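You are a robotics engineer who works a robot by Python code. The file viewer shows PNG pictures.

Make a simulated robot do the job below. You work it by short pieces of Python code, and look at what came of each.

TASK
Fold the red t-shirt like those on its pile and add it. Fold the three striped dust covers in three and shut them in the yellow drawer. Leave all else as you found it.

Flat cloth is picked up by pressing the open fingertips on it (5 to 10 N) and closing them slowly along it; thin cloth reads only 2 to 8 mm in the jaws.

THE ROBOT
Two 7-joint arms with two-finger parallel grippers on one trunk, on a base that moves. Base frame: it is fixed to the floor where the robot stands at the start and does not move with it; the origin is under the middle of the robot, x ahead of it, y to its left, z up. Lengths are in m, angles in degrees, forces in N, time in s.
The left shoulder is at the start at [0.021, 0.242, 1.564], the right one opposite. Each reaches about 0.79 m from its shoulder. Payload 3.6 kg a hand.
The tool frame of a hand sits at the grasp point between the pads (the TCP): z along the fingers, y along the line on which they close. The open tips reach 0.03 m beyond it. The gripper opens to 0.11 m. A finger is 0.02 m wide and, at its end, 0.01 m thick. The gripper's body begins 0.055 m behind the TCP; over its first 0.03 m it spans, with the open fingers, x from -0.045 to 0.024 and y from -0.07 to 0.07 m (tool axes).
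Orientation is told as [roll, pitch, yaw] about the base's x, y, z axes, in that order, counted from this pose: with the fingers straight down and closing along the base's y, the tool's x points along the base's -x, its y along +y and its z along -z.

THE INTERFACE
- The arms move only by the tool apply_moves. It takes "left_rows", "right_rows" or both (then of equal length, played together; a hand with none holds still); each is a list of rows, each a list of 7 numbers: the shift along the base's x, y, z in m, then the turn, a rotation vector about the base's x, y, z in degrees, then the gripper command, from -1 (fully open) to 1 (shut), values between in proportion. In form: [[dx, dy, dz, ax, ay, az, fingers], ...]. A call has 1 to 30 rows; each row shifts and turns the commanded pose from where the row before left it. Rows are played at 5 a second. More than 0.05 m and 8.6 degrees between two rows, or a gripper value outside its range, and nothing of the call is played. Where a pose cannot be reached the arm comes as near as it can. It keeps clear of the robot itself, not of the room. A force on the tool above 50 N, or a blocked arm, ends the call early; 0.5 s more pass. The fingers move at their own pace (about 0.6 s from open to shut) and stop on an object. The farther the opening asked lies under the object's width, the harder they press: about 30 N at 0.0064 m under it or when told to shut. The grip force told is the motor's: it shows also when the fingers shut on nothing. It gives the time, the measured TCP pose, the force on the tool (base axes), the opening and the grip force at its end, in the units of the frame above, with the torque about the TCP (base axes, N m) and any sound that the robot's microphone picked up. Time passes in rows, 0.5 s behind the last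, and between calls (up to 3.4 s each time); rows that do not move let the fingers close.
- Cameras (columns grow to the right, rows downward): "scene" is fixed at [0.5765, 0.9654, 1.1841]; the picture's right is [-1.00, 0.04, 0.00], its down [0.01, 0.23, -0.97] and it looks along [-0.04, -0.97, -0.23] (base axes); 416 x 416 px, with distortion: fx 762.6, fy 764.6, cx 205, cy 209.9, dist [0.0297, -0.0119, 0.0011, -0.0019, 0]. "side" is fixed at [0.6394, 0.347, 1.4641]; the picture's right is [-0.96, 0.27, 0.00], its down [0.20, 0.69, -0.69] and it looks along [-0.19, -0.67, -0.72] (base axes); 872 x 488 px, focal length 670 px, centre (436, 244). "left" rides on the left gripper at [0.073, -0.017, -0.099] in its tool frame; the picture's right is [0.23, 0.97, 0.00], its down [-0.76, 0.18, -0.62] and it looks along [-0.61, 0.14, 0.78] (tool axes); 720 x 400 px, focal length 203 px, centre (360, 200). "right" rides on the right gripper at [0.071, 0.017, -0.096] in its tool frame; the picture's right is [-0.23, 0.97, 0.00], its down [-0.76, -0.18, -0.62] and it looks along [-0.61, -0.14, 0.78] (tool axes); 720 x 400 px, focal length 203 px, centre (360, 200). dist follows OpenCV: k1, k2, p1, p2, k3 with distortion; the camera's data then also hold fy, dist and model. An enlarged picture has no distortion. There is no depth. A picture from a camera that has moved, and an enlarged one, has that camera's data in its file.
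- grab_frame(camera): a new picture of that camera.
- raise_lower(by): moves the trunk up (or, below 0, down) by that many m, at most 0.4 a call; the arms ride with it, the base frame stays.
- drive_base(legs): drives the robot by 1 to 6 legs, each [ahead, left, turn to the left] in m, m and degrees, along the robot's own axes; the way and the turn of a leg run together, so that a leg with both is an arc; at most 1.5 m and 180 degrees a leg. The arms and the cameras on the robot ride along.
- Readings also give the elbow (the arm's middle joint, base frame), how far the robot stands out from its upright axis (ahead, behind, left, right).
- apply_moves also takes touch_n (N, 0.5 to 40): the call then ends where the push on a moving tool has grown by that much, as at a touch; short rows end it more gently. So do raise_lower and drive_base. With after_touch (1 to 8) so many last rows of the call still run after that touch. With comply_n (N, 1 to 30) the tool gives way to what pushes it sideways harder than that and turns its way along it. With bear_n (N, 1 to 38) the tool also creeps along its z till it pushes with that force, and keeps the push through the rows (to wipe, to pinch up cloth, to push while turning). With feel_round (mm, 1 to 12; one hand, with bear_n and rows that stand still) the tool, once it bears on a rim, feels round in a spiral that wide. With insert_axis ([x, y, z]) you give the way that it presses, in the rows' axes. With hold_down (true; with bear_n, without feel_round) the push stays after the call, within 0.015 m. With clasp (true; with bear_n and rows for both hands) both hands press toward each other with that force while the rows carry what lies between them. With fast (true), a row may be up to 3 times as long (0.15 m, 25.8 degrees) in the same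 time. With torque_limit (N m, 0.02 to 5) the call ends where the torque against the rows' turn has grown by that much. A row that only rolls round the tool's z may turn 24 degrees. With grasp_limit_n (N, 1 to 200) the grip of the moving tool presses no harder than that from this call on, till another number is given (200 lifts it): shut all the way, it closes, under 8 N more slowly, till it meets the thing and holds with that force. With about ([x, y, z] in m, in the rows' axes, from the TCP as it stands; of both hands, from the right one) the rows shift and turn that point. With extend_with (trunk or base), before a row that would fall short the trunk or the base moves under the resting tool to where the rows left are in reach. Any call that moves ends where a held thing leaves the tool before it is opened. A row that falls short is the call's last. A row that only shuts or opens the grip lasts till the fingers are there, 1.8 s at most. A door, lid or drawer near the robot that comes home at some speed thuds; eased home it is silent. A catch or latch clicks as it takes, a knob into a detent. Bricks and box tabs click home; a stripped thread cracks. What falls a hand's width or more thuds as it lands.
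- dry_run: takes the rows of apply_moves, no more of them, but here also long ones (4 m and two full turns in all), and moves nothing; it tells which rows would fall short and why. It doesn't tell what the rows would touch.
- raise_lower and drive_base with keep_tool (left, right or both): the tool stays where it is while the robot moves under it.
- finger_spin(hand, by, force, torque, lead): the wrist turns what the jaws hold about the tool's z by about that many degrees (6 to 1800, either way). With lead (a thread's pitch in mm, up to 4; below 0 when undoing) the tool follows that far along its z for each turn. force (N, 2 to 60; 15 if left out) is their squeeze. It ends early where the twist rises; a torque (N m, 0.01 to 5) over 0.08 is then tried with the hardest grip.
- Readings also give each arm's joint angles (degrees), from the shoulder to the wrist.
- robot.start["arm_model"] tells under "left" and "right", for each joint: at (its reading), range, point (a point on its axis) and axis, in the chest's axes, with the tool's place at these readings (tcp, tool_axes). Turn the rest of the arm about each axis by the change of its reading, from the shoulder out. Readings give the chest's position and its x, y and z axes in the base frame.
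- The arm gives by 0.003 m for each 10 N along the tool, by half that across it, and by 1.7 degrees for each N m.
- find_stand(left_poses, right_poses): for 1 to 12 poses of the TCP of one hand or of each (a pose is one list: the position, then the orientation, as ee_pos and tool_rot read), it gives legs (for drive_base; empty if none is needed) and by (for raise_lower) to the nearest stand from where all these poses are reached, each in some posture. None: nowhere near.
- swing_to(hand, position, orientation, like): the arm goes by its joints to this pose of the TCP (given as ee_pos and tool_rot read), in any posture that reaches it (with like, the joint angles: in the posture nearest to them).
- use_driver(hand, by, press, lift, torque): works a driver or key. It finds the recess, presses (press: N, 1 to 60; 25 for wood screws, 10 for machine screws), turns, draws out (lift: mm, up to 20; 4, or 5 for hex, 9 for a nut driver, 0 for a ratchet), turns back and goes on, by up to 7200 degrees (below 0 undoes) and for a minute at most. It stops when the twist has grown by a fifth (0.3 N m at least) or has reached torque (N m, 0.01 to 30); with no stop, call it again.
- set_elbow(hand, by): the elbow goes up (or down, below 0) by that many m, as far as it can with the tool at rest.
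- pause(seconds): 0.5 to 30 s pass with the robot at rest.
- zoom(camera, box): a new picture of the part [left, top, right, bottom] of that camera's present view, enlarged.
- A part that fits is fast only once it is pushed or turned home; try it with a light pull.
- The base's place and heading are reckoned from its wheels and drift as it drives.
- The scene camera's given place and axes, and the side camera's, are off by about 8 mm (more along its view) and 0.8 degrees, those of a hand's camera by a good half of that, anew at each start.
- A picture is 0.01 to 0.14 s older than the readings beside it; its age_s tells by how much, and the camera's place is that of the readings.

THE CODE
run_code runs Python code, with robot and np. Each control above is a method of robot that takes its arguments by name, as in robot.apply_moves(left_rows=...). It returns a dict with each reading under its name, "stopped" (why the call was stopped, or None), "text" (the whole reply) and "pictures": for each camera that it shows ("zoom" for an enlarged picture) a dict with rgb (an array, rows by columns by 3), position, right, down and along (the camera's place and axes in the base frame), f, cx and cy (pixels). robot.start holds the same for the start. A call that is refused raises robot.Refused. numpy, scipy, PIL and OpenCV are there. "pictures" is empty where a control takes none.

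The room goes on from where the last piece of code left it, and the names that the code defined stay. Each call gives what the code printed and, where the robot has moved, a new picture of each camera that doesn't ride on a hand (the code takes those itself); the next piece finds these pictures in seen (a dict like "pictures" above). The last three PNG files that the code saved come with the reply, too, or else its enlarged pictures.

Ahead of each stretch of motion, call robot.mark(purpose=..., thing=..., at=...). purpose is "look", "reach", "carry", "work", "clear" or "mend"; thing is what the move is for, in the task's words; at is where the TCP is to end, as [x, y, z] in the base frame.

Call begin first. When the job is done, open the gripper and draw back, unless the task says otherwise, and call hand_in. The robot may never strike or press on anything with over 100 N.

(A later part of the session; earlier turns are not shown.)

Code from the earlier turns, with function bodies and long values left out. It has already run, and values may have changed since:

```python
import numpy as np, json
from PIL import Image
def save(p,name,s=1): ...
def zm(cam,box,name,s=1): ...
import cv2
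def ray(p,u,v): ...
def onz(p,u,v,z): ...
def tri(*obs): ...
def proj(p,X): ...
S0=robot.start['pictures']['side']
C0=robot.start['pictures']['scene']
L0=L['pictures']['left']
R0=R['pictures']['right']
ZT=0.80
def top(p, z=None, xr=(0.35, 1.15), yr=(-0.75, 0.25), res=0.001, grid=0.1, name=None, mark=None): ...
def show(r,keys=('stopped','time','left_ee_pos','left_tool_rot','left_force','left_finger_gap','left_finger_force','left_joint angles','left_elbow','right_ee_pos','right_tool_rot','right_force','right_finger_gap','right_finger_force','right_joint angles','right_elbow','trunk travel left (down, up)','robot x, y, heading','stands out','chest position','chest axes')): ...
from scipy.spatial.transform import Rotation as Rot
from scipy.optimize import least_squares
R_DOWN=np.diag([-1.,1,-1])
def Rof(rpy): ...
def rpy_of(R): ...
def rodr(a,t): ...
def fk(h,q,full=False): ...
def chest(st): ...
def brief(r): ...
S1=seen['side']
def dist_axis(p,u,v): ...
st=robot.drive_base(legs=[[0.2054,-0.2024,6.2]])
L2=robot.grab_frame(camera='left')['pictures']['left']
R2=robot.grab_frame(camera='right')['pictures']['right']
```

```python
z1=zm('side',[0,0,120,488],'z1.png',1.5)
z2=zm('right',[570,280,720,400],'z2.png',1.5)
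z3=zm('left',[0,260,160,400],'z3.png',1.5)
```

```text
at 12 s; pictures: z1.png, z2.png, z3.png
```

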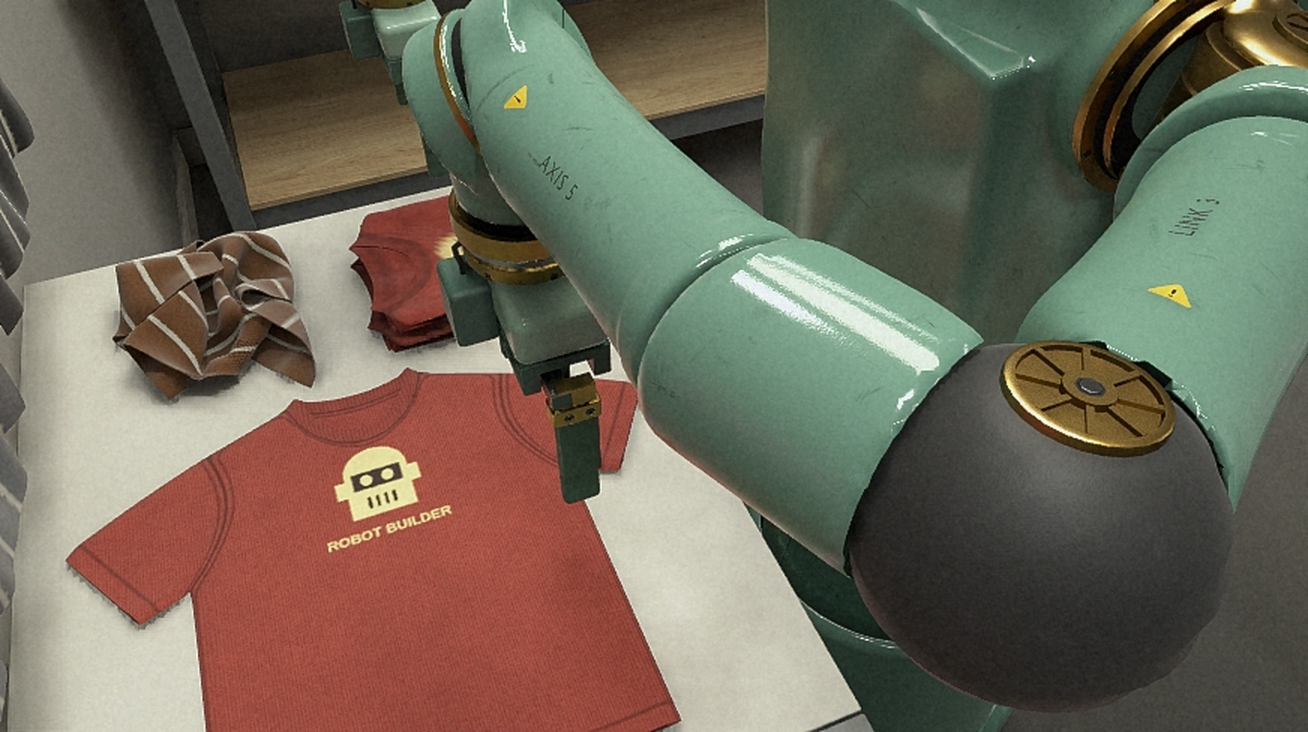

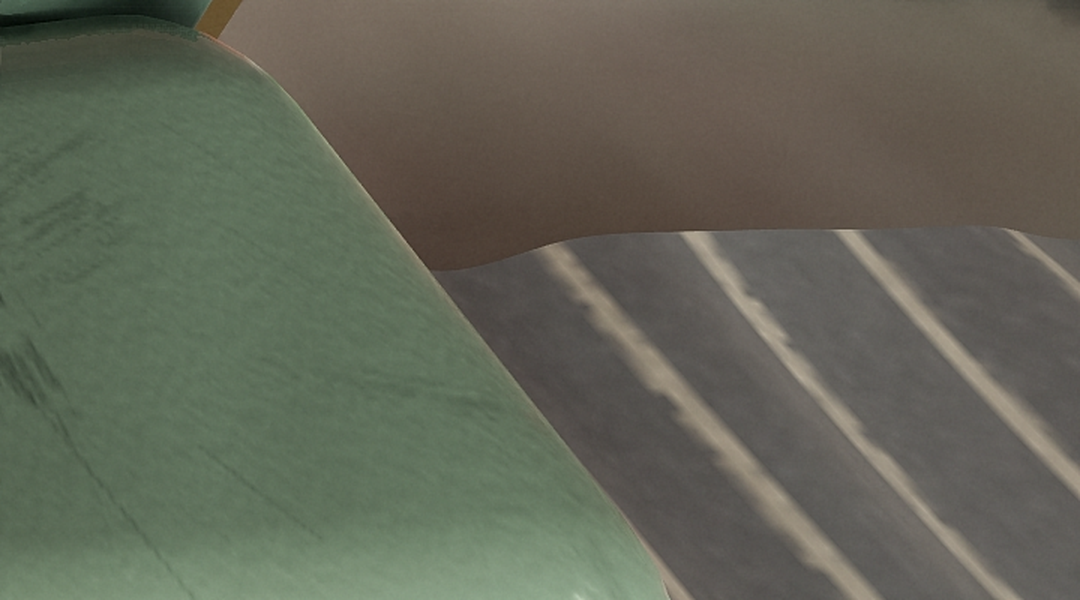

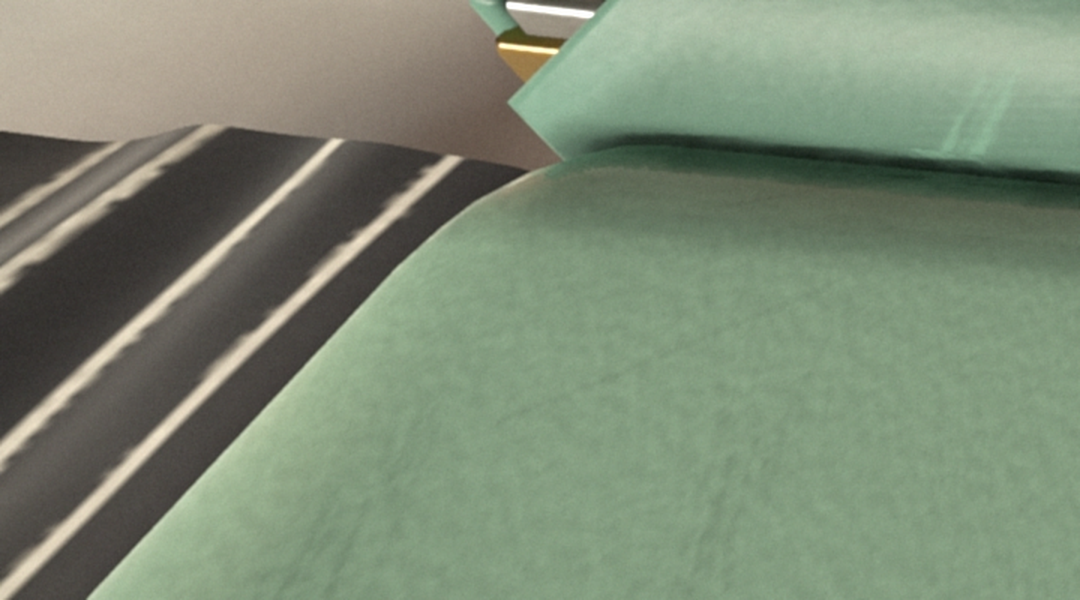

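```python
TH=np.radians(6.2);U=np.array([np.cos(TH),np.sin(TH),0]);V=np.array([-np.sin(TH),np.cos(TH),0]);Z=np.array([0,0,1.]);O=np.array([0.425,0.095,0])
def T(u,v,z): return O+u*U+v*V+z*Z
def toT(X): X=np.asarray(X);return np.stack([(X-O)@U,(X-O)@V,X[...,2]],-1)
def onu(p,a,b,u):
    o,d=ray(p,a,b);t=(u-(o-O)@U)/(d@U);return toT(o+t*d)
for u in (0.46,0.52):
  print('u',u)
  for a,b in [(0,291),(50,290),(120,299),(0,399)]: print('L2',onu(L2,a,b,u))
  for a,b in [(598,334),(620,326),(719,327),(719,399),(640,399)]: print('R2',onu(R2,a,b,u))
  for a,b in [(0,343),(70,343)]: print('L0',onu(L0,a,b,u))
  for a,b in [(0,45),(22,92),(20,160),(16,212),(17,275),(18,320),(8,440)]: print('S0',onu(S0,a,b,u))
z1=zm('side',[0,30,80,250],'z1.png',1.5)
z2=zm('side',[0,240,80,460],'z2.png',1.5)
print(toT(onz(R2,1282/2,474/2,ZT)),toT(onz(L2,183/2,436/2,ZT)),toT(onz(S0,17,190,ZT)))
```

```text
u 0.46
L2 [ 0.46   -0.5931  0.9981]
L2 [ 0.46   -0.5428  0.9907]
L2 [ 0.46   -0.4522  0.9936]
L2 [ 0.46   -0.4752  1.1012]
R2 [ 0.46   -0.2919  0.9911]
R2 [ 0.46   -0.2602  0.984 ]
R2 [ 0.46   -0.1616  0.9932]
R2 [ 0.46   -0.2318  1.0559]
R2 [ 0.46   -0.3012  1.054 ]
L0 [ 0.46   -0.6554  0.9987]
L0 [ 0.46   -0.5308  0.9938]
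S0 [ 0.46   -0.6785  1.0318]
S0 [ 0.46   -0.6678  0.9699]
S0 [ 0.46   -0.5195  0.9683]
S0 [ 0.46   -0.4197  0.9728]
S0 [ 0.46   -0.3308  0.9655]
S0 [ 0.46   -0.2753  0.9603]
S0 [ 0.46   -0.1381  0.9706]
u 0.52
L2 [ 0.52   -0.6604  0.9755]
L2 [ 0.52   -0.6021  0.9669]
L2 [ 0.52   -0.4969  0.9703]
L2 [ 0.52   -0.5236  1.0951]
R2 [ 0.52   -0.2541  0.9752]
R2 [ 0.52   -0.2173  0.9669]
R2 [ 0.52   -0.1032  0.9776]
R2 [ 0.52   -0.1845  1.0502]
R2 [ 0.52   -0.2648  1.048 ]
L0 [ 0.52   -0.7263  0.9837]
L0 [ 0.52   -0.5885  0.9783]
S0 [ 0.52   -0.9259  0.9137]
S0 [ 0.52   -0.9123  0.8349]
S0 [ 0.52   -0.7235  0.8329]
S0 [ 0.52   -0.5964  0.8386]
S0 [ 0.52   -0.4832  0.8293]
S0 [ 0.52   -0.4126  0.8227]
S0 [ 0.52   -0.2379  0.8358]
[ 0.5494 -0.0208  0.8   ] [ 0.5357 -0.7002  0.8   ] [ 0.5371 -0.6984  0.8   ]
at 12 s; pictures: z1.png, z2.png
```

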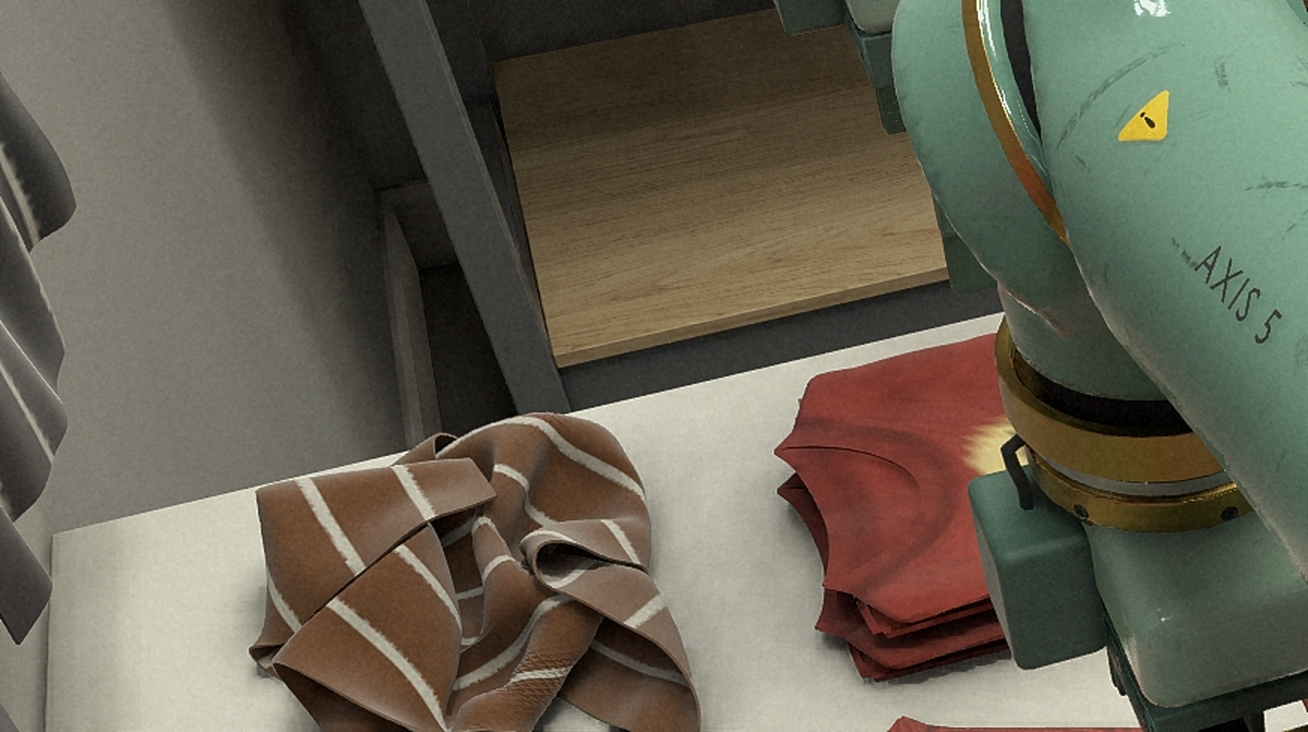

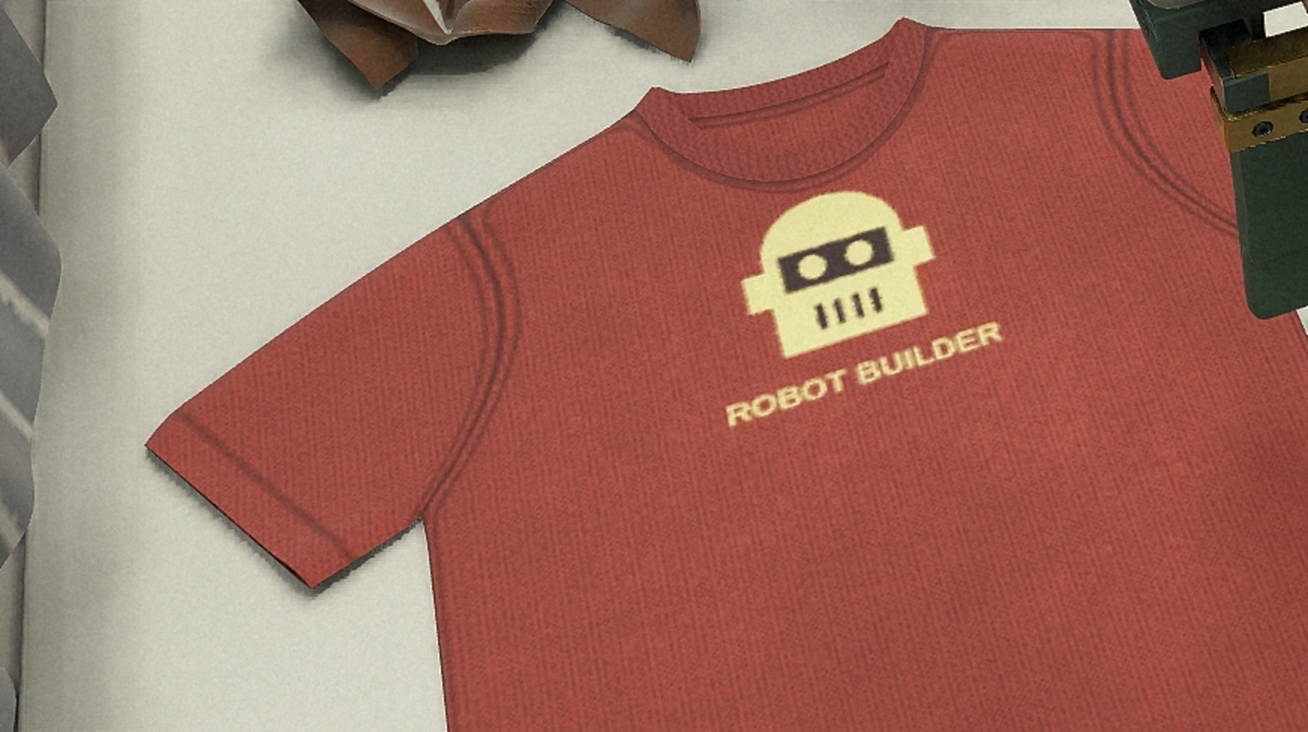

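```python
def topT(p,z=None,ur=(-0.08,0.6),vr=(-0.75,0.08),res=0.0008,grid=0.05,name=None,mark=None):
    z=ZT if z is None else z
    us=np.arange(ur[1],ur[0],-res);vs=np.arange(vr[1],vr[0],-res)
    uu,vv=np.meshgrid(us,vs,indexing='ij');X=O+uu[...,None]*U+vv[...,None]*V+z*Z
    uv=proj(p,X).astype(np.float32);dep=(X-np.array(p['position']))@np.array(p['along']);uv[dep<0.01]=-10
    im=cv2.remap(np.ascontiguousarray(p['rgb']),uv[...,0],uv[...,1],cv2.INTER_CUBIC)
    if grid:
        ov=im.copy()
        for x in np.arange(np.ceil(ur[0]/grid)*grid,ur[1],grid):
            r=int(round((ur[1]-x)/res));cv2.line(ov,(0,r),(im.shape[1],r),(0,120,255),1)
            for a in(im,ov):cv2.putText(a,'%.2f'%x,(2,r-2),0,0.42,(0,90,255),1)
        for y in np.arange(np.ceil(vr[0]/grid)*grid,vr[1],grid):
            c=int(round((vr[1]-y)/res));cv2.line(ov,(c,0),(c,im.shape[0]),(0,120,255),1)
            for a in(im,ov):cv2.putText(a,'%.2f'%y,(c+2,12),0,0.42,(0,90,255),1)
        im=cv2.addWeighted(im,0.65,ov,0.35,0)
    if mark is not None:
        for m in mark: cv2.circle(im,(int(round((vr[1]-m[1])/res)),int(round((ur[1]-m[0])/res))),4,(0,255,0),1)
    if name: Image.fromarray(im).save(name)
    return im
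def pose(st,h): return np.array(st[h+'_ee_pos']),Rof(st[h+'_tool_rot'])
def tips(st,h):
    p,R=pose(st,h);g=st[h+'_finger_gap']/2
    return np.array([p+R@np.array([x,s*y,0.03]) for s in(-1,1) for y in (g,g+0.01) for x in(-0.01,0.01)])
for h,P in(('left',L2),('right',R2)): print(h,(proj(P,tips(st,h))*2).round(1).tolist())
S2=seen['side'];C2=seen['scene']
print('side',proj(S2,tips(st,'left')).round(1).tolist());print('scene',proj(C2,tips(st,'left')).round(1).tolist())
topT(R2,z=0.845,name='t1.png',ur=(-0.02,0.35),vr=(-0.72,-0.38),res=0.0005)
topT(L2,z=0.804,name='t2.png');topT(R2,z=0.804,name='t3.png')
```

```text
left [[562.5, 335.2], [562.0, 283.1], [533.7, 329.5], [530.5, 276.4], [846.4, 390.5], [869.0, 348.4], [869.5, 395.0], [893.8, 353.7]]
right [[590.0, 390.1], [566.4, 346.7], [566.3, 394.7], [541.0, 352.1], [882.3, 332.9], [883.3, 278.9], [912.1, 327.1], [915.9, 271.9]]
side [[331.4, 244.2], [351.8, 238.4], [328.5, 237.1], [348.8, 231.5], [367.6, 333.0], [390.3, 325.7], [371.3, 342.2], [394.3, 334.7]]
scene [[147.6, 156.0], [161.8, 155.6], [147.1, 154.8], [161.2, 154.4], [154.0, 170.1], [169.7, 169.6], [154.6, 171.5], [170.5, 171.0]]
at 12 s; pictures: t1.png, t2.png, t3.png
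```

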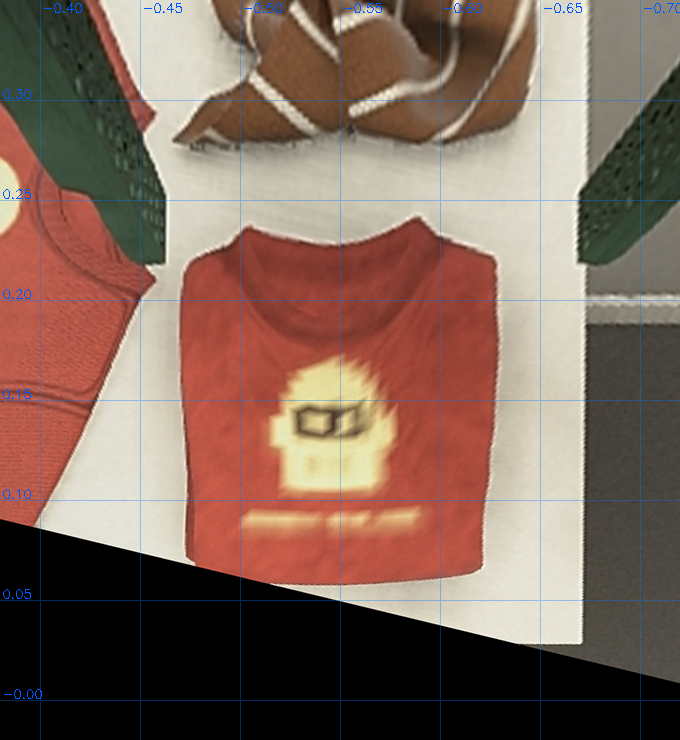

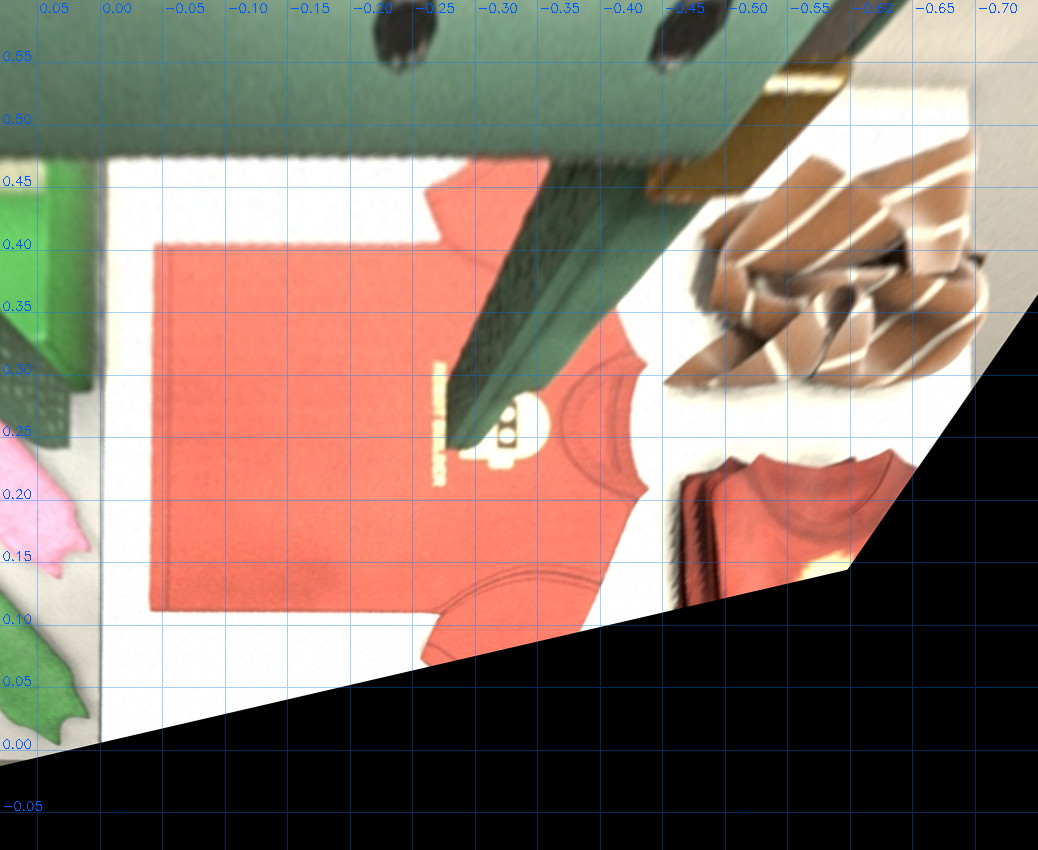

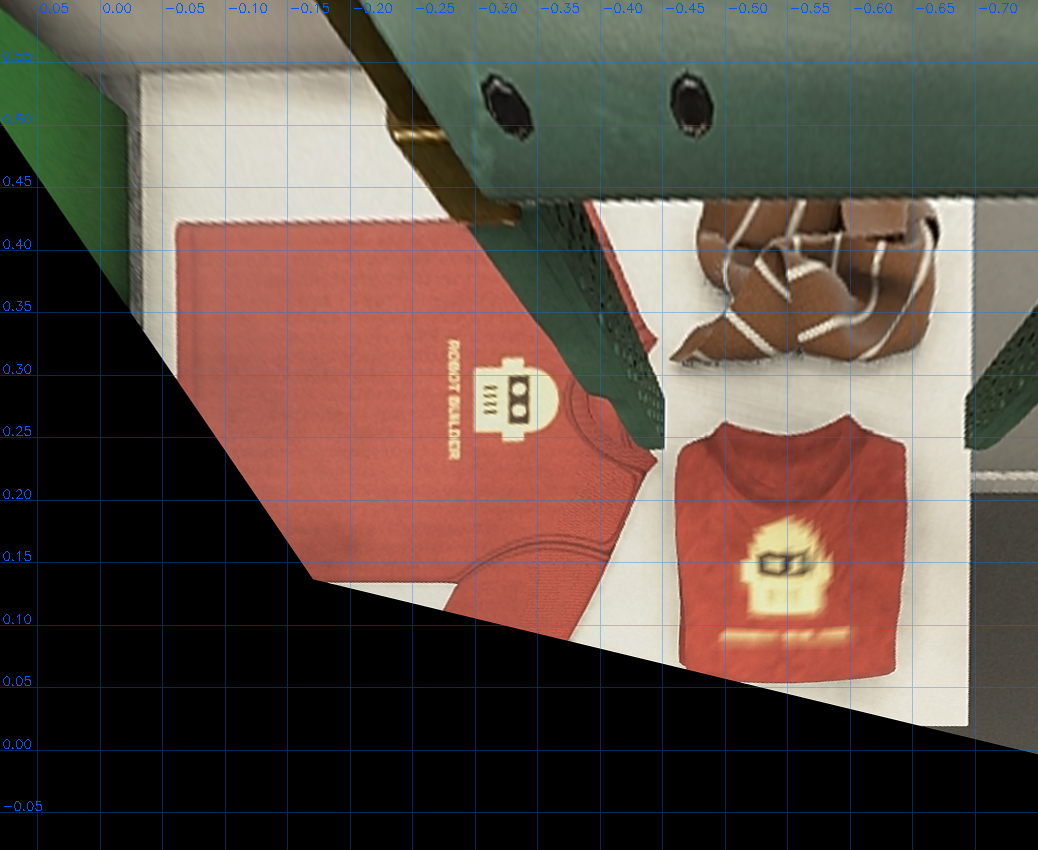

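```python
def crop(p,c,half=20,s=8,pts=None):
    x0,y0=int(c[0])-half,int(c[1])-half
    im=Image.fromarray(p['rgb']).crop((x0,y0,x0+2*half,y0+2*half)).resize((2*half*s,2*half*s),Image.BICUBIC)
    a=np.array(im)
    a=(255*(a/255.)**0.7).astype(np.uint8)
    for k in range(0,2*half,10):
        cv2.putText(a,str(x0+k),(k*s,10),0,0.35,(255,255,0),1);cv2.putText(a,str(y0+k),(0,k*s+10),0,0.35,(255,255,0),1)
        cv2.line(a,(k*s,0),(k*s,6),(255,255,0));cv2.line(a,(0,k*s),(6,k*s),(255,255,0))
    if pts is not None:
        for q in pts: cv2.circle(a,(int((q[0]-x0)*s),int((q[1]-y0)*s)),2,(255,0,255),-1)
    return a
tl=proj(L2,tips(st,'left'));tr=proj(R2,tips(st,'right'))
row1=np.hstack([crop(L2,(272,152),25,7,tl),crop(L2,(442,190),25,7,tl),crop(R2,(285,195),25,7,tr),crop(R2,(445,165),25,7,tr)])
s0l=proj(S0,tips(robot.start,'left'));s0r=proj(S0,tips(robot.start,'right'));c0l=proj(C0,tips(robot.start,'left'));c0r=proj(C0,tips(robot.start,'right'))
row2=np.hstack([crop(S0,(695,430),25,7,s0l),crop(S0,(517,150),25,7,s0r),crop(S2,(385,330),25,7,proj(S2,tips(st,'left'))),crop(S0,(615,310),25,7,s0l)])
row3=np.hstack([crop(C0,(335,182),25,7,c0l),crop(C0,(290,162),25,7,c0r),crop(C2,(160,165),25,7,proj(C2,tips(st,'left'))),crop(S0,(483,95),25,7,s0r)])
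Image.fromarray(np.vstack([row1,row2,row3])).save('a.png')
```

```text
at 12 s; pictures: a.png
```

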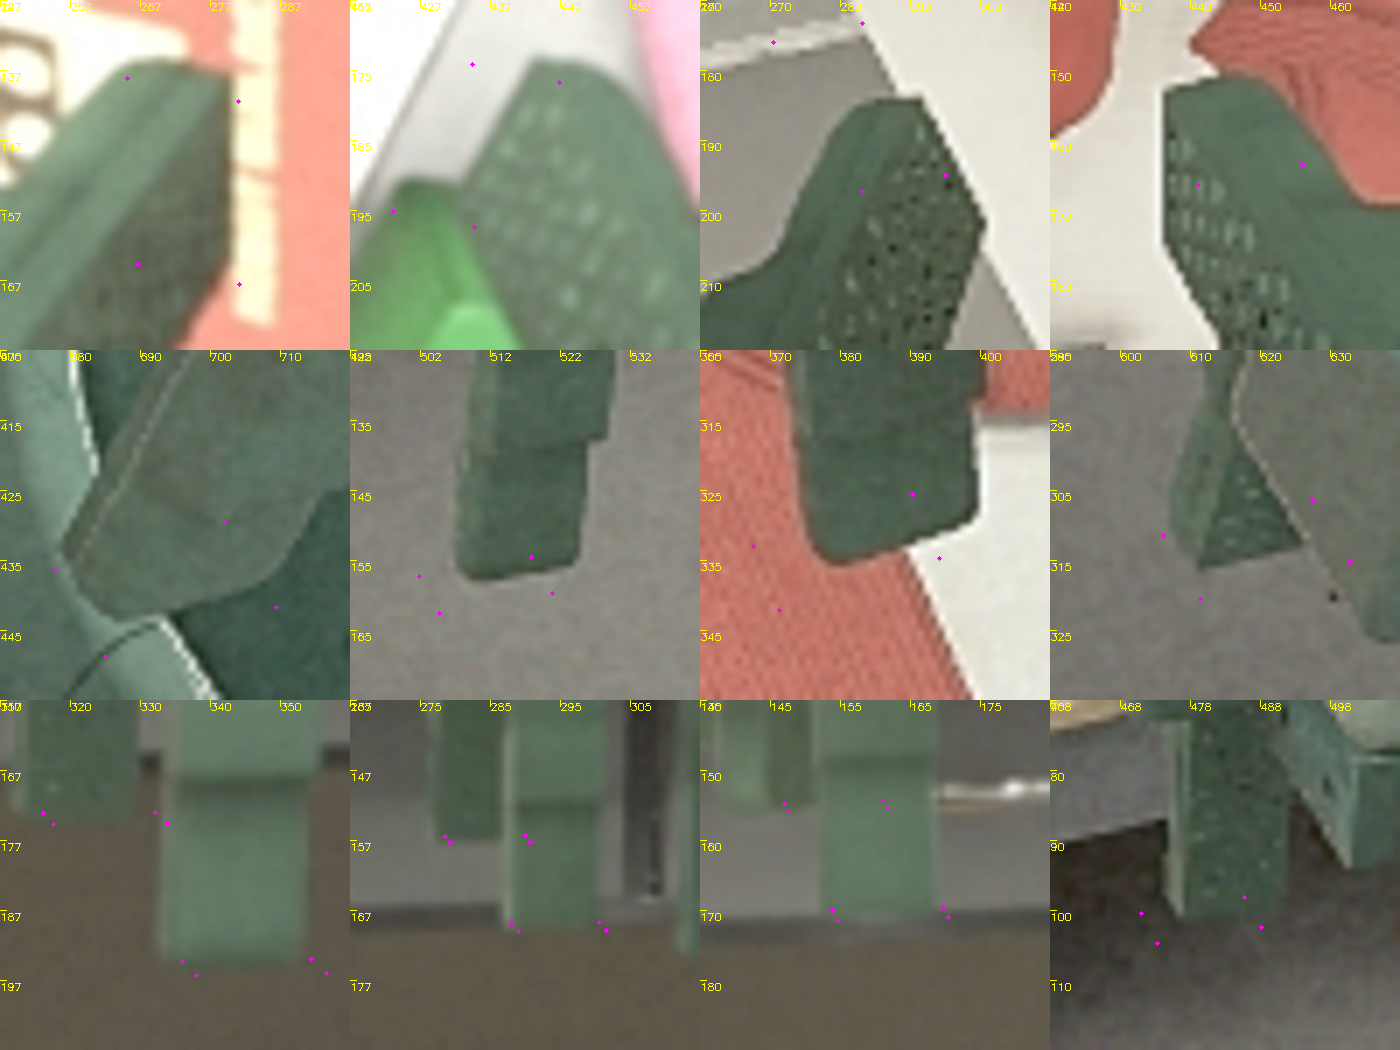

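```python
def adj(p,d):
    # d: translation in camera axes (right,down,along), rotvec in camera axes
    B=np.stack([p['right'],p['down'],p['along']],1);u_,s_,vt=np.linalg.svd(B);B=u_@vt
    B2=B@Rot.from_rotvec(d[3:6]).as_matrix();q=dict(p)
    q['position']=np.array(p['position'])+B@d[:3];q['right'],q['down'],q['along']=B2.T
    return q
pics={'S':(S0,'side',None),'C':(C0,'scene',None),'L0':(L0,'left',0),'R0':(R0,'right',1),'L2':(L2,'left',2),'R2':(R2,'right',3)}
OBS={
 'hemN':(0.004,{'S':(453.7,482),'C':(200,342.3),'R0':(589.5,164.5),'L0':(320,175.5),'L2':(444,89.5)}),
 'hemF':(0.004,{'L2':(384,225.5),'R2':(662.5,196.5)}),
 'pitN':(0.004,{'S':(383,313.5),'C':(179.5,283.5),'L2':(283,42),'R2':(592.5,30.5),'L0':(192,161)}),
 'slvN':(0.004,{'S':(427,258),'C':(225.5,267),'R0':(402,174),'L0':(125.5,108)}),
 'colN':(0.004,{'S':(272.5,245.3),'C':(109,256),'L2':(168,92),'R2':(440,146.5)}),
 'colF':(0.004,{'S':(194.5,266.5),'C':(46.5,259),'L2':(187.5,153.5),'R2':(440,196)}),
 'tFR':(0,{'S':(366.5,109.5),'C':(208.5,215.7),'R0':(220,213),'R2':(196,11.5)}),
 'tBR':(0,{'S':(16.5,190),'L2':(91.5,218)}),
 'tFL':(0,{'S':(575,474),'C':(301,352),'R0':(651,75.5),'L0':(347,110)}),
 'heap':(0.003,{'S':(208.5,258),'C':(60,255.3),'L2':(177,144),'R2':(433.5,190)}),
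 'pitF':(0.004,{'S':(127.5,395.5),'L2':(283,211)}),
 'slvF2':(0.004,{'S':(94,416.5),'L2':(289,224)}),
 'eyeN':(0.005,{'S':(258.5,315.3),'R2':(514.3,152.3),'L2':(250.5,134.5)}),
 'pileT1':(None,{'S':(233,165.5),'C':(95.3,218),'R2':(348,185.5),'L2':(24.5,82.5)}),
 'pileT2':(None,{'S':(247.3,205.7),'C':(94.5,228.7),'R2':(407,171),'L2':(110,97)}),
}
names=list(OBS)
st0=robot.start
def tp(s,h,x,y): p,R=pose(s,h);return p+R@np.array([x,y,0.03])
FT=[('L2',tp(st,'left',.01,-.055),(280,138)),('L2',tp(st,'left',-.01,-.055),(280,164)),('L2',tp(st,'left',.01,.055),(441.5,174)),('L2',tp(st,'left',-.01,.055),(431.5,192.5)),
    ('R2',tp(st,'right',.01,-.055),(291.5,184)),('R2',tp(st,'right',-.01,-.055),(301,201.5)),('R2',tp(st,'right',.01,.055),(436.3,153)),('R2',tp(st,'right',-.01,.055),(436.3,174.5))]
FX=[('S',0,tp(st0,'left',-.01,-.055),(611.3,315.5)),('S',1,tp(st0,'right',-.01,-.055),(476.5,101)),('S',1,tp(st0,'right',0,.063),(516.3,156.5)),('S',2,tp(st,'left',0,.063),(388.7,332.5)),('S',0,tp(st0,'left',0,.063),(697,439.5)),
    ('C',0,tp(st0,'left',0,.062),(343.3,194.3)),('C',1,tp(st0,'right',0,.062),(294.5,169.7)),('C',2,tp(st,'left',0,.062),(160.5,170.7))]
cams=['side','scene','left','right']
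def unpack(x):
    d={c:x[6*i:6*i+6] for i,c in enumerate(cams)};off=x[24:36].reshape(4,3);b=x[36:39];zt=x[39];P=x[40:].reshape(-1,3);return d,off,b,zt,P
def res(x):
    d,off,b,zt,P=unpack(x);r=[]
    offs=off+np.array([[b[0],b[1],0]]*2+[[0,0,0]]*2)
    cam={}
    for k,(p,c,i) in pics.items():
        q=adj(p,d[c])
        if i is not None: q['position']=q['position']+offs[i]
        cam[k]=q
    for n,X in zip(names,P):
        dz,ob=OBS[n]
        for k,uv in ob.items(): r+=list((proj(cam[k],X)-uv)/1.0)
        if dz is not None: r.append((X[2]-zt-dz)/0.0015)
    for k,X,uv in FT: r+=list((proj(cam[k],X+offs[pics[k][2]])-uv)/0.8)
    for k,i,X,uv in FX: r+=list((proj(cam[k],X+offs[i])-uv)/1.3)
    for c in cams:
        s=1 if c in('side','scene') else 0.6
        r+=list(d[c]/(s*np.array([.008,.008,.016,.012,.012,.012])))
    r+=list(off.ravel()/0.002)+list(b/0.004)
    return np.array(r)
x0=np.concatenate([np.zeros(39),[0.8],np.array([tri(*[(pics[k][0],*uv) for k,uv in OBS[n][1].items()])[0] for n in names]).ravel()])
sol=least_squares(res,x0,loss='soft_l1',x_scale=0.01)
CAL,off,b,zt,P=unpack(sol.x);print('cost',sol.cost,'n',len(sol.fun),'maxres',np.abs(sol.fun).max())
for c in cams: print(c,CAL[c][:3],np.degrees(CAL[c][3:]))
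print(off,b,zt)
for n,X in zip(names,P): print(n,toT(X))
```

```text
cost 40.961733732271824 n 190 maxres 3.3476641011713753
side [-0.0051  0.002   0.0027] [-0.1431 -0.0911 -0.0243]
scene [-0.0064 -0.0015  0.0143] [-0.0579  0.4296  0.2541]
left [-0.0034 -0.0005  0.0076] [-0.4043  0.425  -0.305 ]
right [-0.0023 -0.0034 -0.013 ] [ 0.7535  0.2928 -0.114 ]
[[ 0.0034 -0.      0.0002]
 [-0.0015 -0.0003 -0.0005]
 [ 0.0005 -0.0009  0.0017]
 [-0.0027  0.0019 -0.001 ]] [ 0.0026 -0.0015 -0.    ] 0.7982527169640249
hemN [ 0.1186 -0.0418  0.8021]
hemF [ 0.4113 -0.0403  0.8025]
pitN [ 0.117  -0.2716  0.8022]
slvN [ 0.0321 -0.3368  0.8032]
colN [ 0.2176 -0.4369  0.8017]
colF [ 0.3204 -0.4369  0.8015]
tFR [ 0.0012 -0.6953  0.7988]
tBR [ 0.5435 -0.6942  0.7985]
tFL [-0.0012 -0.004   0.7975]
heap [ 0.3012 -0.4475  0.8018]
pitF [ 0.4177 -0.2695  0.8021]
slvF2 [ 0.4537 -0.2558  0.8024]
eyeN [ 0.2567 -0.3241  0.803 ]
pileT1 [ 0.2365 -0.5882  0.8326]
pileT2 [ 0.2339 -0.4943  0.8309]
at 12 s; pictures: none, as the robot has not moved
```

```python
ZT=0.798
def cal(p,c): return adj(p,CAL[c])
def get(c): return cal(robot.grab_frame(camera=c)['pictures'][c],c)
def zoomc(c,box): return cal(robot.zoom(camera=c,box=box)['pictures']['zoom'],c)
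topT(cal(S0,'side'),z=0.802,name='t1.png',ur=(-0.03,0.56),vr=(-0.72,0.02),res=0.0006)
topT(cal(R2,'right'),z=0.838,name='t2.png',ur=(-0.02,0.35),vr=(-0.72,-0.38),res=0.0005)
topT(cal(L2,'left'),z=0.802,name='t3.png',ur=(-0.03,0.56),vr=(-0.72,0.02),res=0.0006)
```

```text
at 12 s; pictures: t1.png, t2.png, t3.png
```

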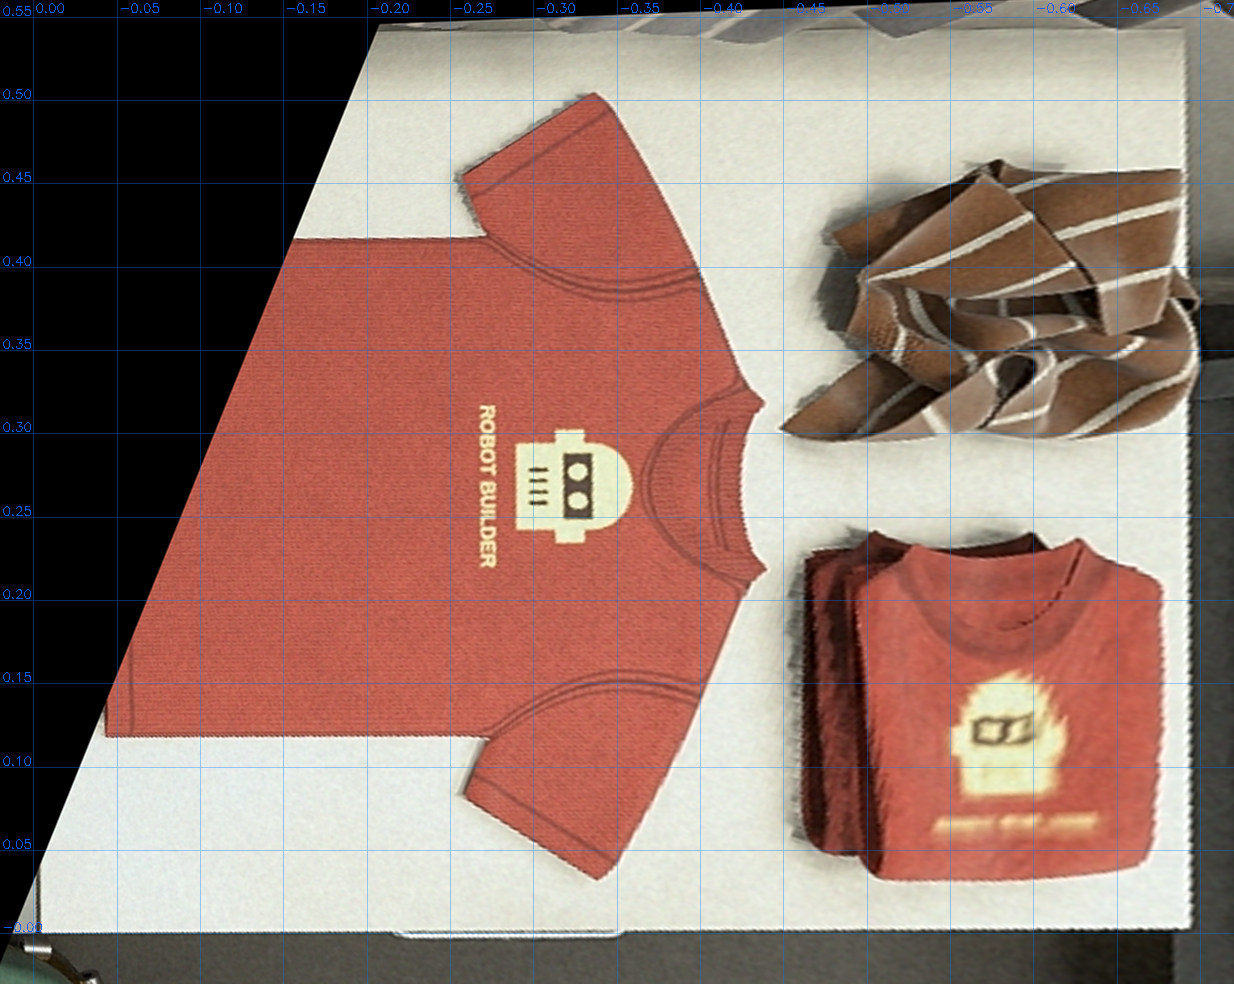

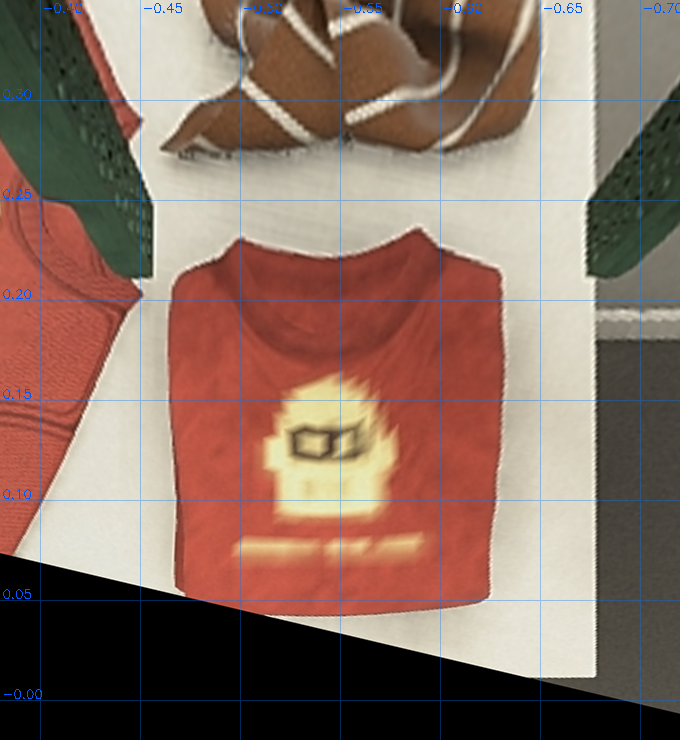

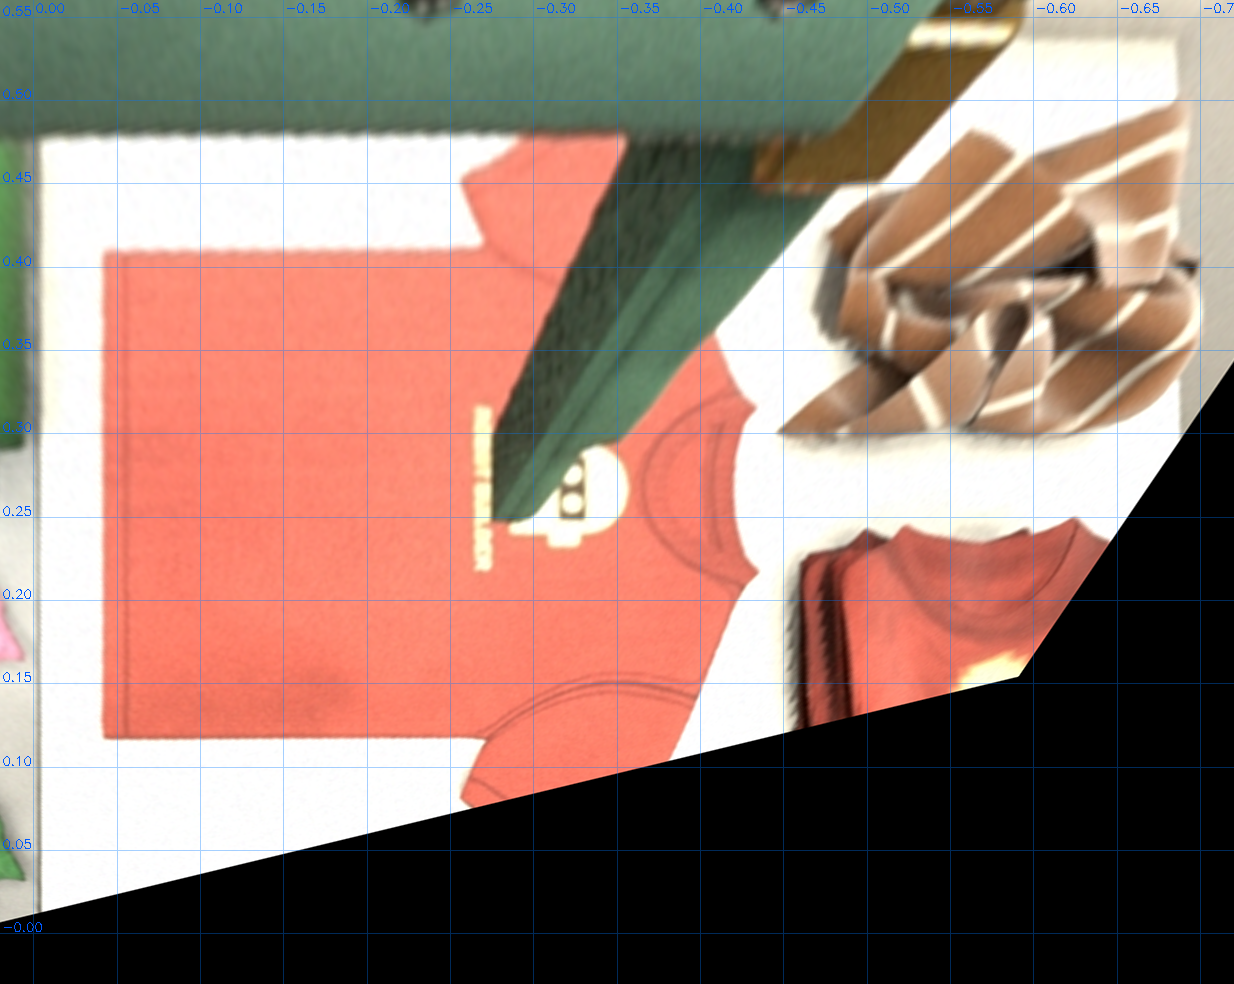

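```python
from scipy.spatial.transform import Slerp
from scipy.interpolate import PchipInterpolator
def RT(yaw=0,tu=0,tv=0):
    return rodr(V,np.radians(-tu))@rodr(U,np.radians(tv))@rodr(Z,TH+np.radians(yaw))@R_DOWN
def G(gap): return float(np.clip(1-2*gap/0.11,-1,1))
GR={'left':-1.,'right':-1.}
def mkrows(W,step=0.04,astep=7.5,ease=True,n=None,start=None,smooth=True):
    """W: {hand:[(pos,R,g),...]} equal counts; returns rows through the waypoints"""
    fs={};K=len(next(iter(W.values())));seg=np.zeros(K)
    P={};
    for h,w in W.items():
        p0,R0_=pose(st,h) if start is None else start[h][:2]
        ps=[p0];Rs=[R0_];gs=[GR[h] if start is None else start[h][2]]
        for p,R,g in w:
            ps.append(ps[-1] if p is None else np.asarray(p,float));Rs.append(Rs[-1] if R is None else R);gs.append(gs[-1] if g is None else g)
        P[h]=(np.array(ps),Rot.from_matrix(Rs),np.array(gs))
        for i in range(K):
            seg[i]=max(seg[i],np.linalg.norm(ps[i+1]-ps[i])/step,np.degrees(Rot.from_matrix(Rs[i+1]@Rs[i].T).magnitude())/astep,abs(gs[i+1]-gs[i])/0.7,0.05)
    t=np.concatenate([[0],np.cumsum(seg)]);N=n or max(1,int(np.ceil(t[-1]))+(2 if ease and t[-1]>2 else 0))
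    while True:
        w=np.ones(N)
        if ease and N>=4: w[0]=w[-1]=0.35;w[1]=min(w[1],0.75);w[-2]=min(w[-2],0.7)
        s=np.concatenate([[0],np.cumsum(w)]);s=np.clip(s/s[-1]*t[-1],0,t[-1]);out={};ok=True
        for h,(ps,Rs,gs) in P.items():
            pp=PchipInterpolator(t,ps)(s) if smooth and K>1 else np.stack([np.interp(s,t,ps[:,k]) for k in range(3)],1)
            rr=Slerp(t,Rs)(s);gg=np.interp(s,t,gs)
            dp=np.diff(pp,axis=0);dr=(rr[1:]*rr[:-1].inv()).as_rotvec(degrees=True)
            if np.linalg.norm(dp,axis=1).max()>0.0495 or np.linalg.norm(dr,axis=1).max()>8.5: ok=False
            out[h+'_rows']=np.hstack([dp,dr,np.clip(gg[1:,None],-1,1)]).round(5).tolist()
        if ok: return out
        N+=1
def play(rows,quiet=False,**kw):
    global st
    n=len(next(iter(rows.values())))
    k=int(np.ceil(n/30));cuts=np.linspace(0,n,k+1).astype(int)
    for a,b in zip(cuts[:-1],cuts[1:]):
        st=robot.apply_moves(**{h:r[a:b] for h,r in rows.items()},**kw)
        for h,r in rows.items(): GR[h[:-5]]=r[b-1][6]
        if st['stopped'] or 'out of reach' in st['text']: break
    if not quiet: rep()
    return not(st['stopped'] or 'out of reach' in st['text'])
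def rep():
    brief(st);print(' T: L',toT(np.array(st['left_ee_pos'])),'R',toT(np.array(st['right_ee_pos'])))
def go(left=None,right=None,step=0.04,astep=7.5,n=None,ease=True,smooth=True,quiet=False,**kw):
    W={h:w for h,w in(('left',left),('right',right)) if w}
    return play(mkrows(W,step,astep,ease,n,smooth=smooth),quiet=quiet,**kw)
def dry(left=None,right=None):
    out={}
    for h,w in(('left',left),('right',right)):
        if not w: continue
        p0,R0_=pose(st,h);rows=[]
        for p,R,g in w:
            p=p0 if p is None else p;R=R0_ if R is None else R
            rows.append(list(p-p0)+list(Rot.from_matrix(R@R0_.T).as_rotvec(degrees=True))+[GR[h] if g is None else g]);p0,R0_=p,R
        out[h+'_rows']=np.array(rows).round(5).tolist()
    t=robot.dry_run(**out)['text'];print(t);return t
def flip(v,yaw):
    return [(T(.35,v,.86),RT(yaw),G(.05)),(T(.35,v,.83),None,None),(T(.34,v,.95),RT(yaw,15),1),(T(.36,v,1.17),RT(yaw,40),1),(T(.22,v,1.02),RT(yaw,35),1),(T(.07,v,.84),RT(yaw,30),1),(T(.06,v,.90),RT(yaw,10),1)]
dry(flip(-.06,-90),flip(-.394,90))
```

```text
left hand would fall short: row 6, 7 (row 6: joint 4 at its end (1 is at the shoulder); short by 0.135 m and 3.0 degrees; the last pose is in reach with the trunk moved by 0.05 m; with extend_with the robot looks for a place from which the rows are in reach)
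at 12 s; pictures: scene, side
```

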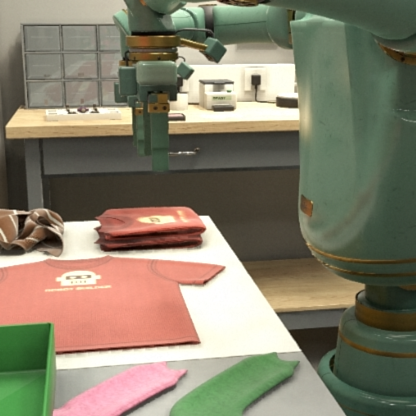

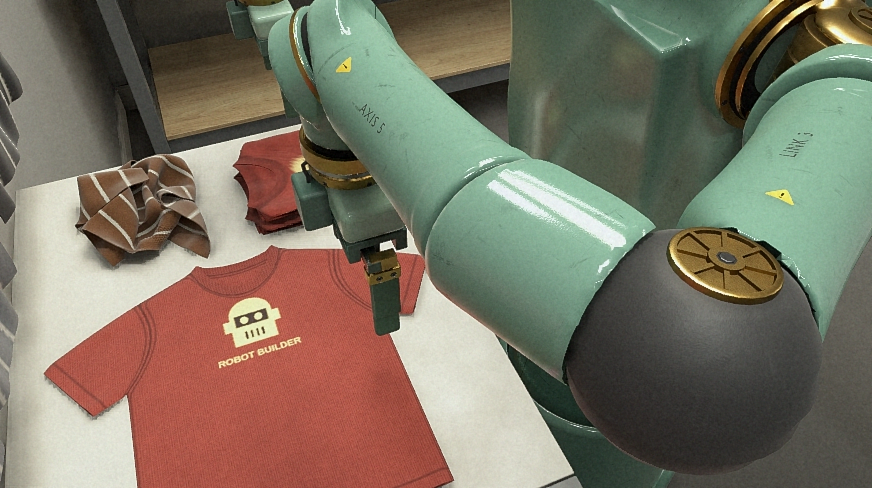

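```python
def flip(v,yaw,t1,t2,ue,tv=0):
    return [(T(.35,v,.86),RT(yaw),G(.05)),(T(.35,v,.83),None,None),(T(.34,v,.95),RT(yaw,15),1),(T(.37,v,1.17),RT(yaw,40),1),(T(.22,v,1.02),RT(yaw,t1),1),(T(ue+.05,v,.89),RT(yaw,t2),1),(T(ue,v,.835),RT(yaw,t2),1),(T(ue,v,.90),RT(yaw,0),1)]
for a in [(25,15,.07),(25,20,.08),(20,10,.06),(25,25,.09)]:
    print(a);dry(flip(-.06,-90,*a),flip(-.394,90,*a))
```

```text
(25, 15, 0.07)
every row is in reach
(25, 20, 0.08)
every row is in reach
(20, 10, 0.06)
every row is in reach
(25, 25, 0.09)
every row is in reach
at 12 s; pictures: scene, side
```

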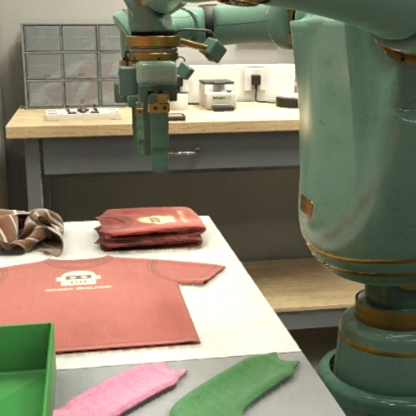

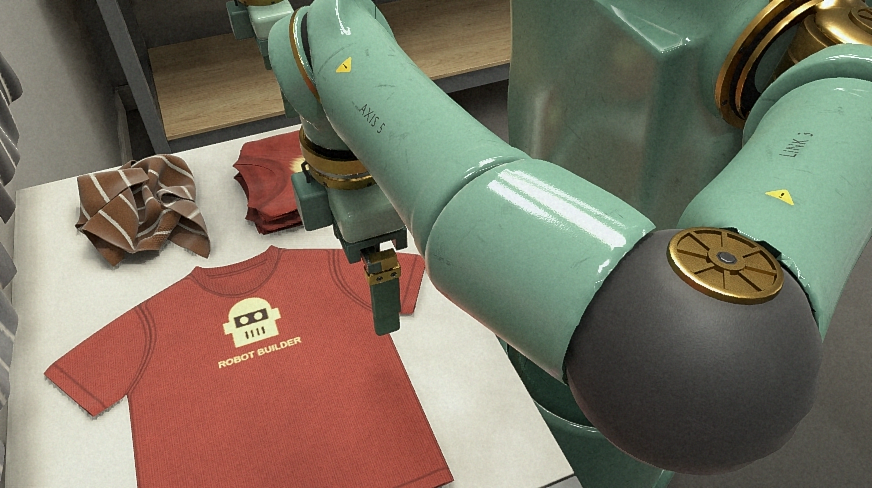

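```python
robot.mark(purpose='reach',thing='red t-shirt',at=T(.35,-.06,.83).tolist())
go(left=[(T(.30,-.08,.93),RT(-70),G(.07)),(T(.35,-.06,.845),RT(-90),G(.05))],
   right=[(T(.30,-.425,.93),RT(70),G(.07)),(T(.35,-.394,.845),RT(90),G(.05))])
Lp=get('left');Rp=get('right');save(Lp,'l.png',2);save(Rp,'r.png',2)
a=topT(Lp,z=0.802,ur=(0.22,0.48),vr=(-0.2,0.02),res=0.0004,mark=toT(tips(st,'left')))
b=topT(Rp,z=0.802,ur=(0.22,0.48),vr=(-0.48,-0.26),res=0.0004,mark=toT(tips(st,'right')))
Image.fromarray(np.hstack([a,b])).save('t.png')
```

```text
t=16.0 stopped=None
 L pos=[0.778, 0.0741, 0.8448] rot=[-0.1, -0.3, -83.8] F=[-0.1, 0.0, 0.5] gap=0.049 gf=0.0 q=[73.3, 26.0, -76.3, 63.0, 99.8, -98.7, -24.0] elbow=[0.5171, 0.1908, 1.0842]
 R pos=[0.8144, -0.2581, 0.8453] rot=[0.0, 0.1, 96.2] F=[0.2, -0.1, 0.0] gap=0.0492 gf=0.1 q=[72.4, 14.5, -73.3, 57.8, 96.0, -102.5, -17.2] elbow=[0.5999, -0.4492, 1.0739]
 base=[0.22, -0.1995, 6.3] chest=[0.2683, -0.1906, 1.2016] cx=[0.985, 0.107, -0.1351] trunk=[-0.315, 0.448] out=[0.64, 0.31, 0.43, 0.37]
  !! left joints allow a turn about the tool's z of: [150.0, -200.0]
  !! right joints allow a turn about the tool's z of: [190.0, -150.0]
 T: L [ 0.3487 -0.0589  0.8448] R [ 0.349  -0.3931  0.8453]
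at 16 s; pictures: scene, side, l.png, r.png, t.png
```

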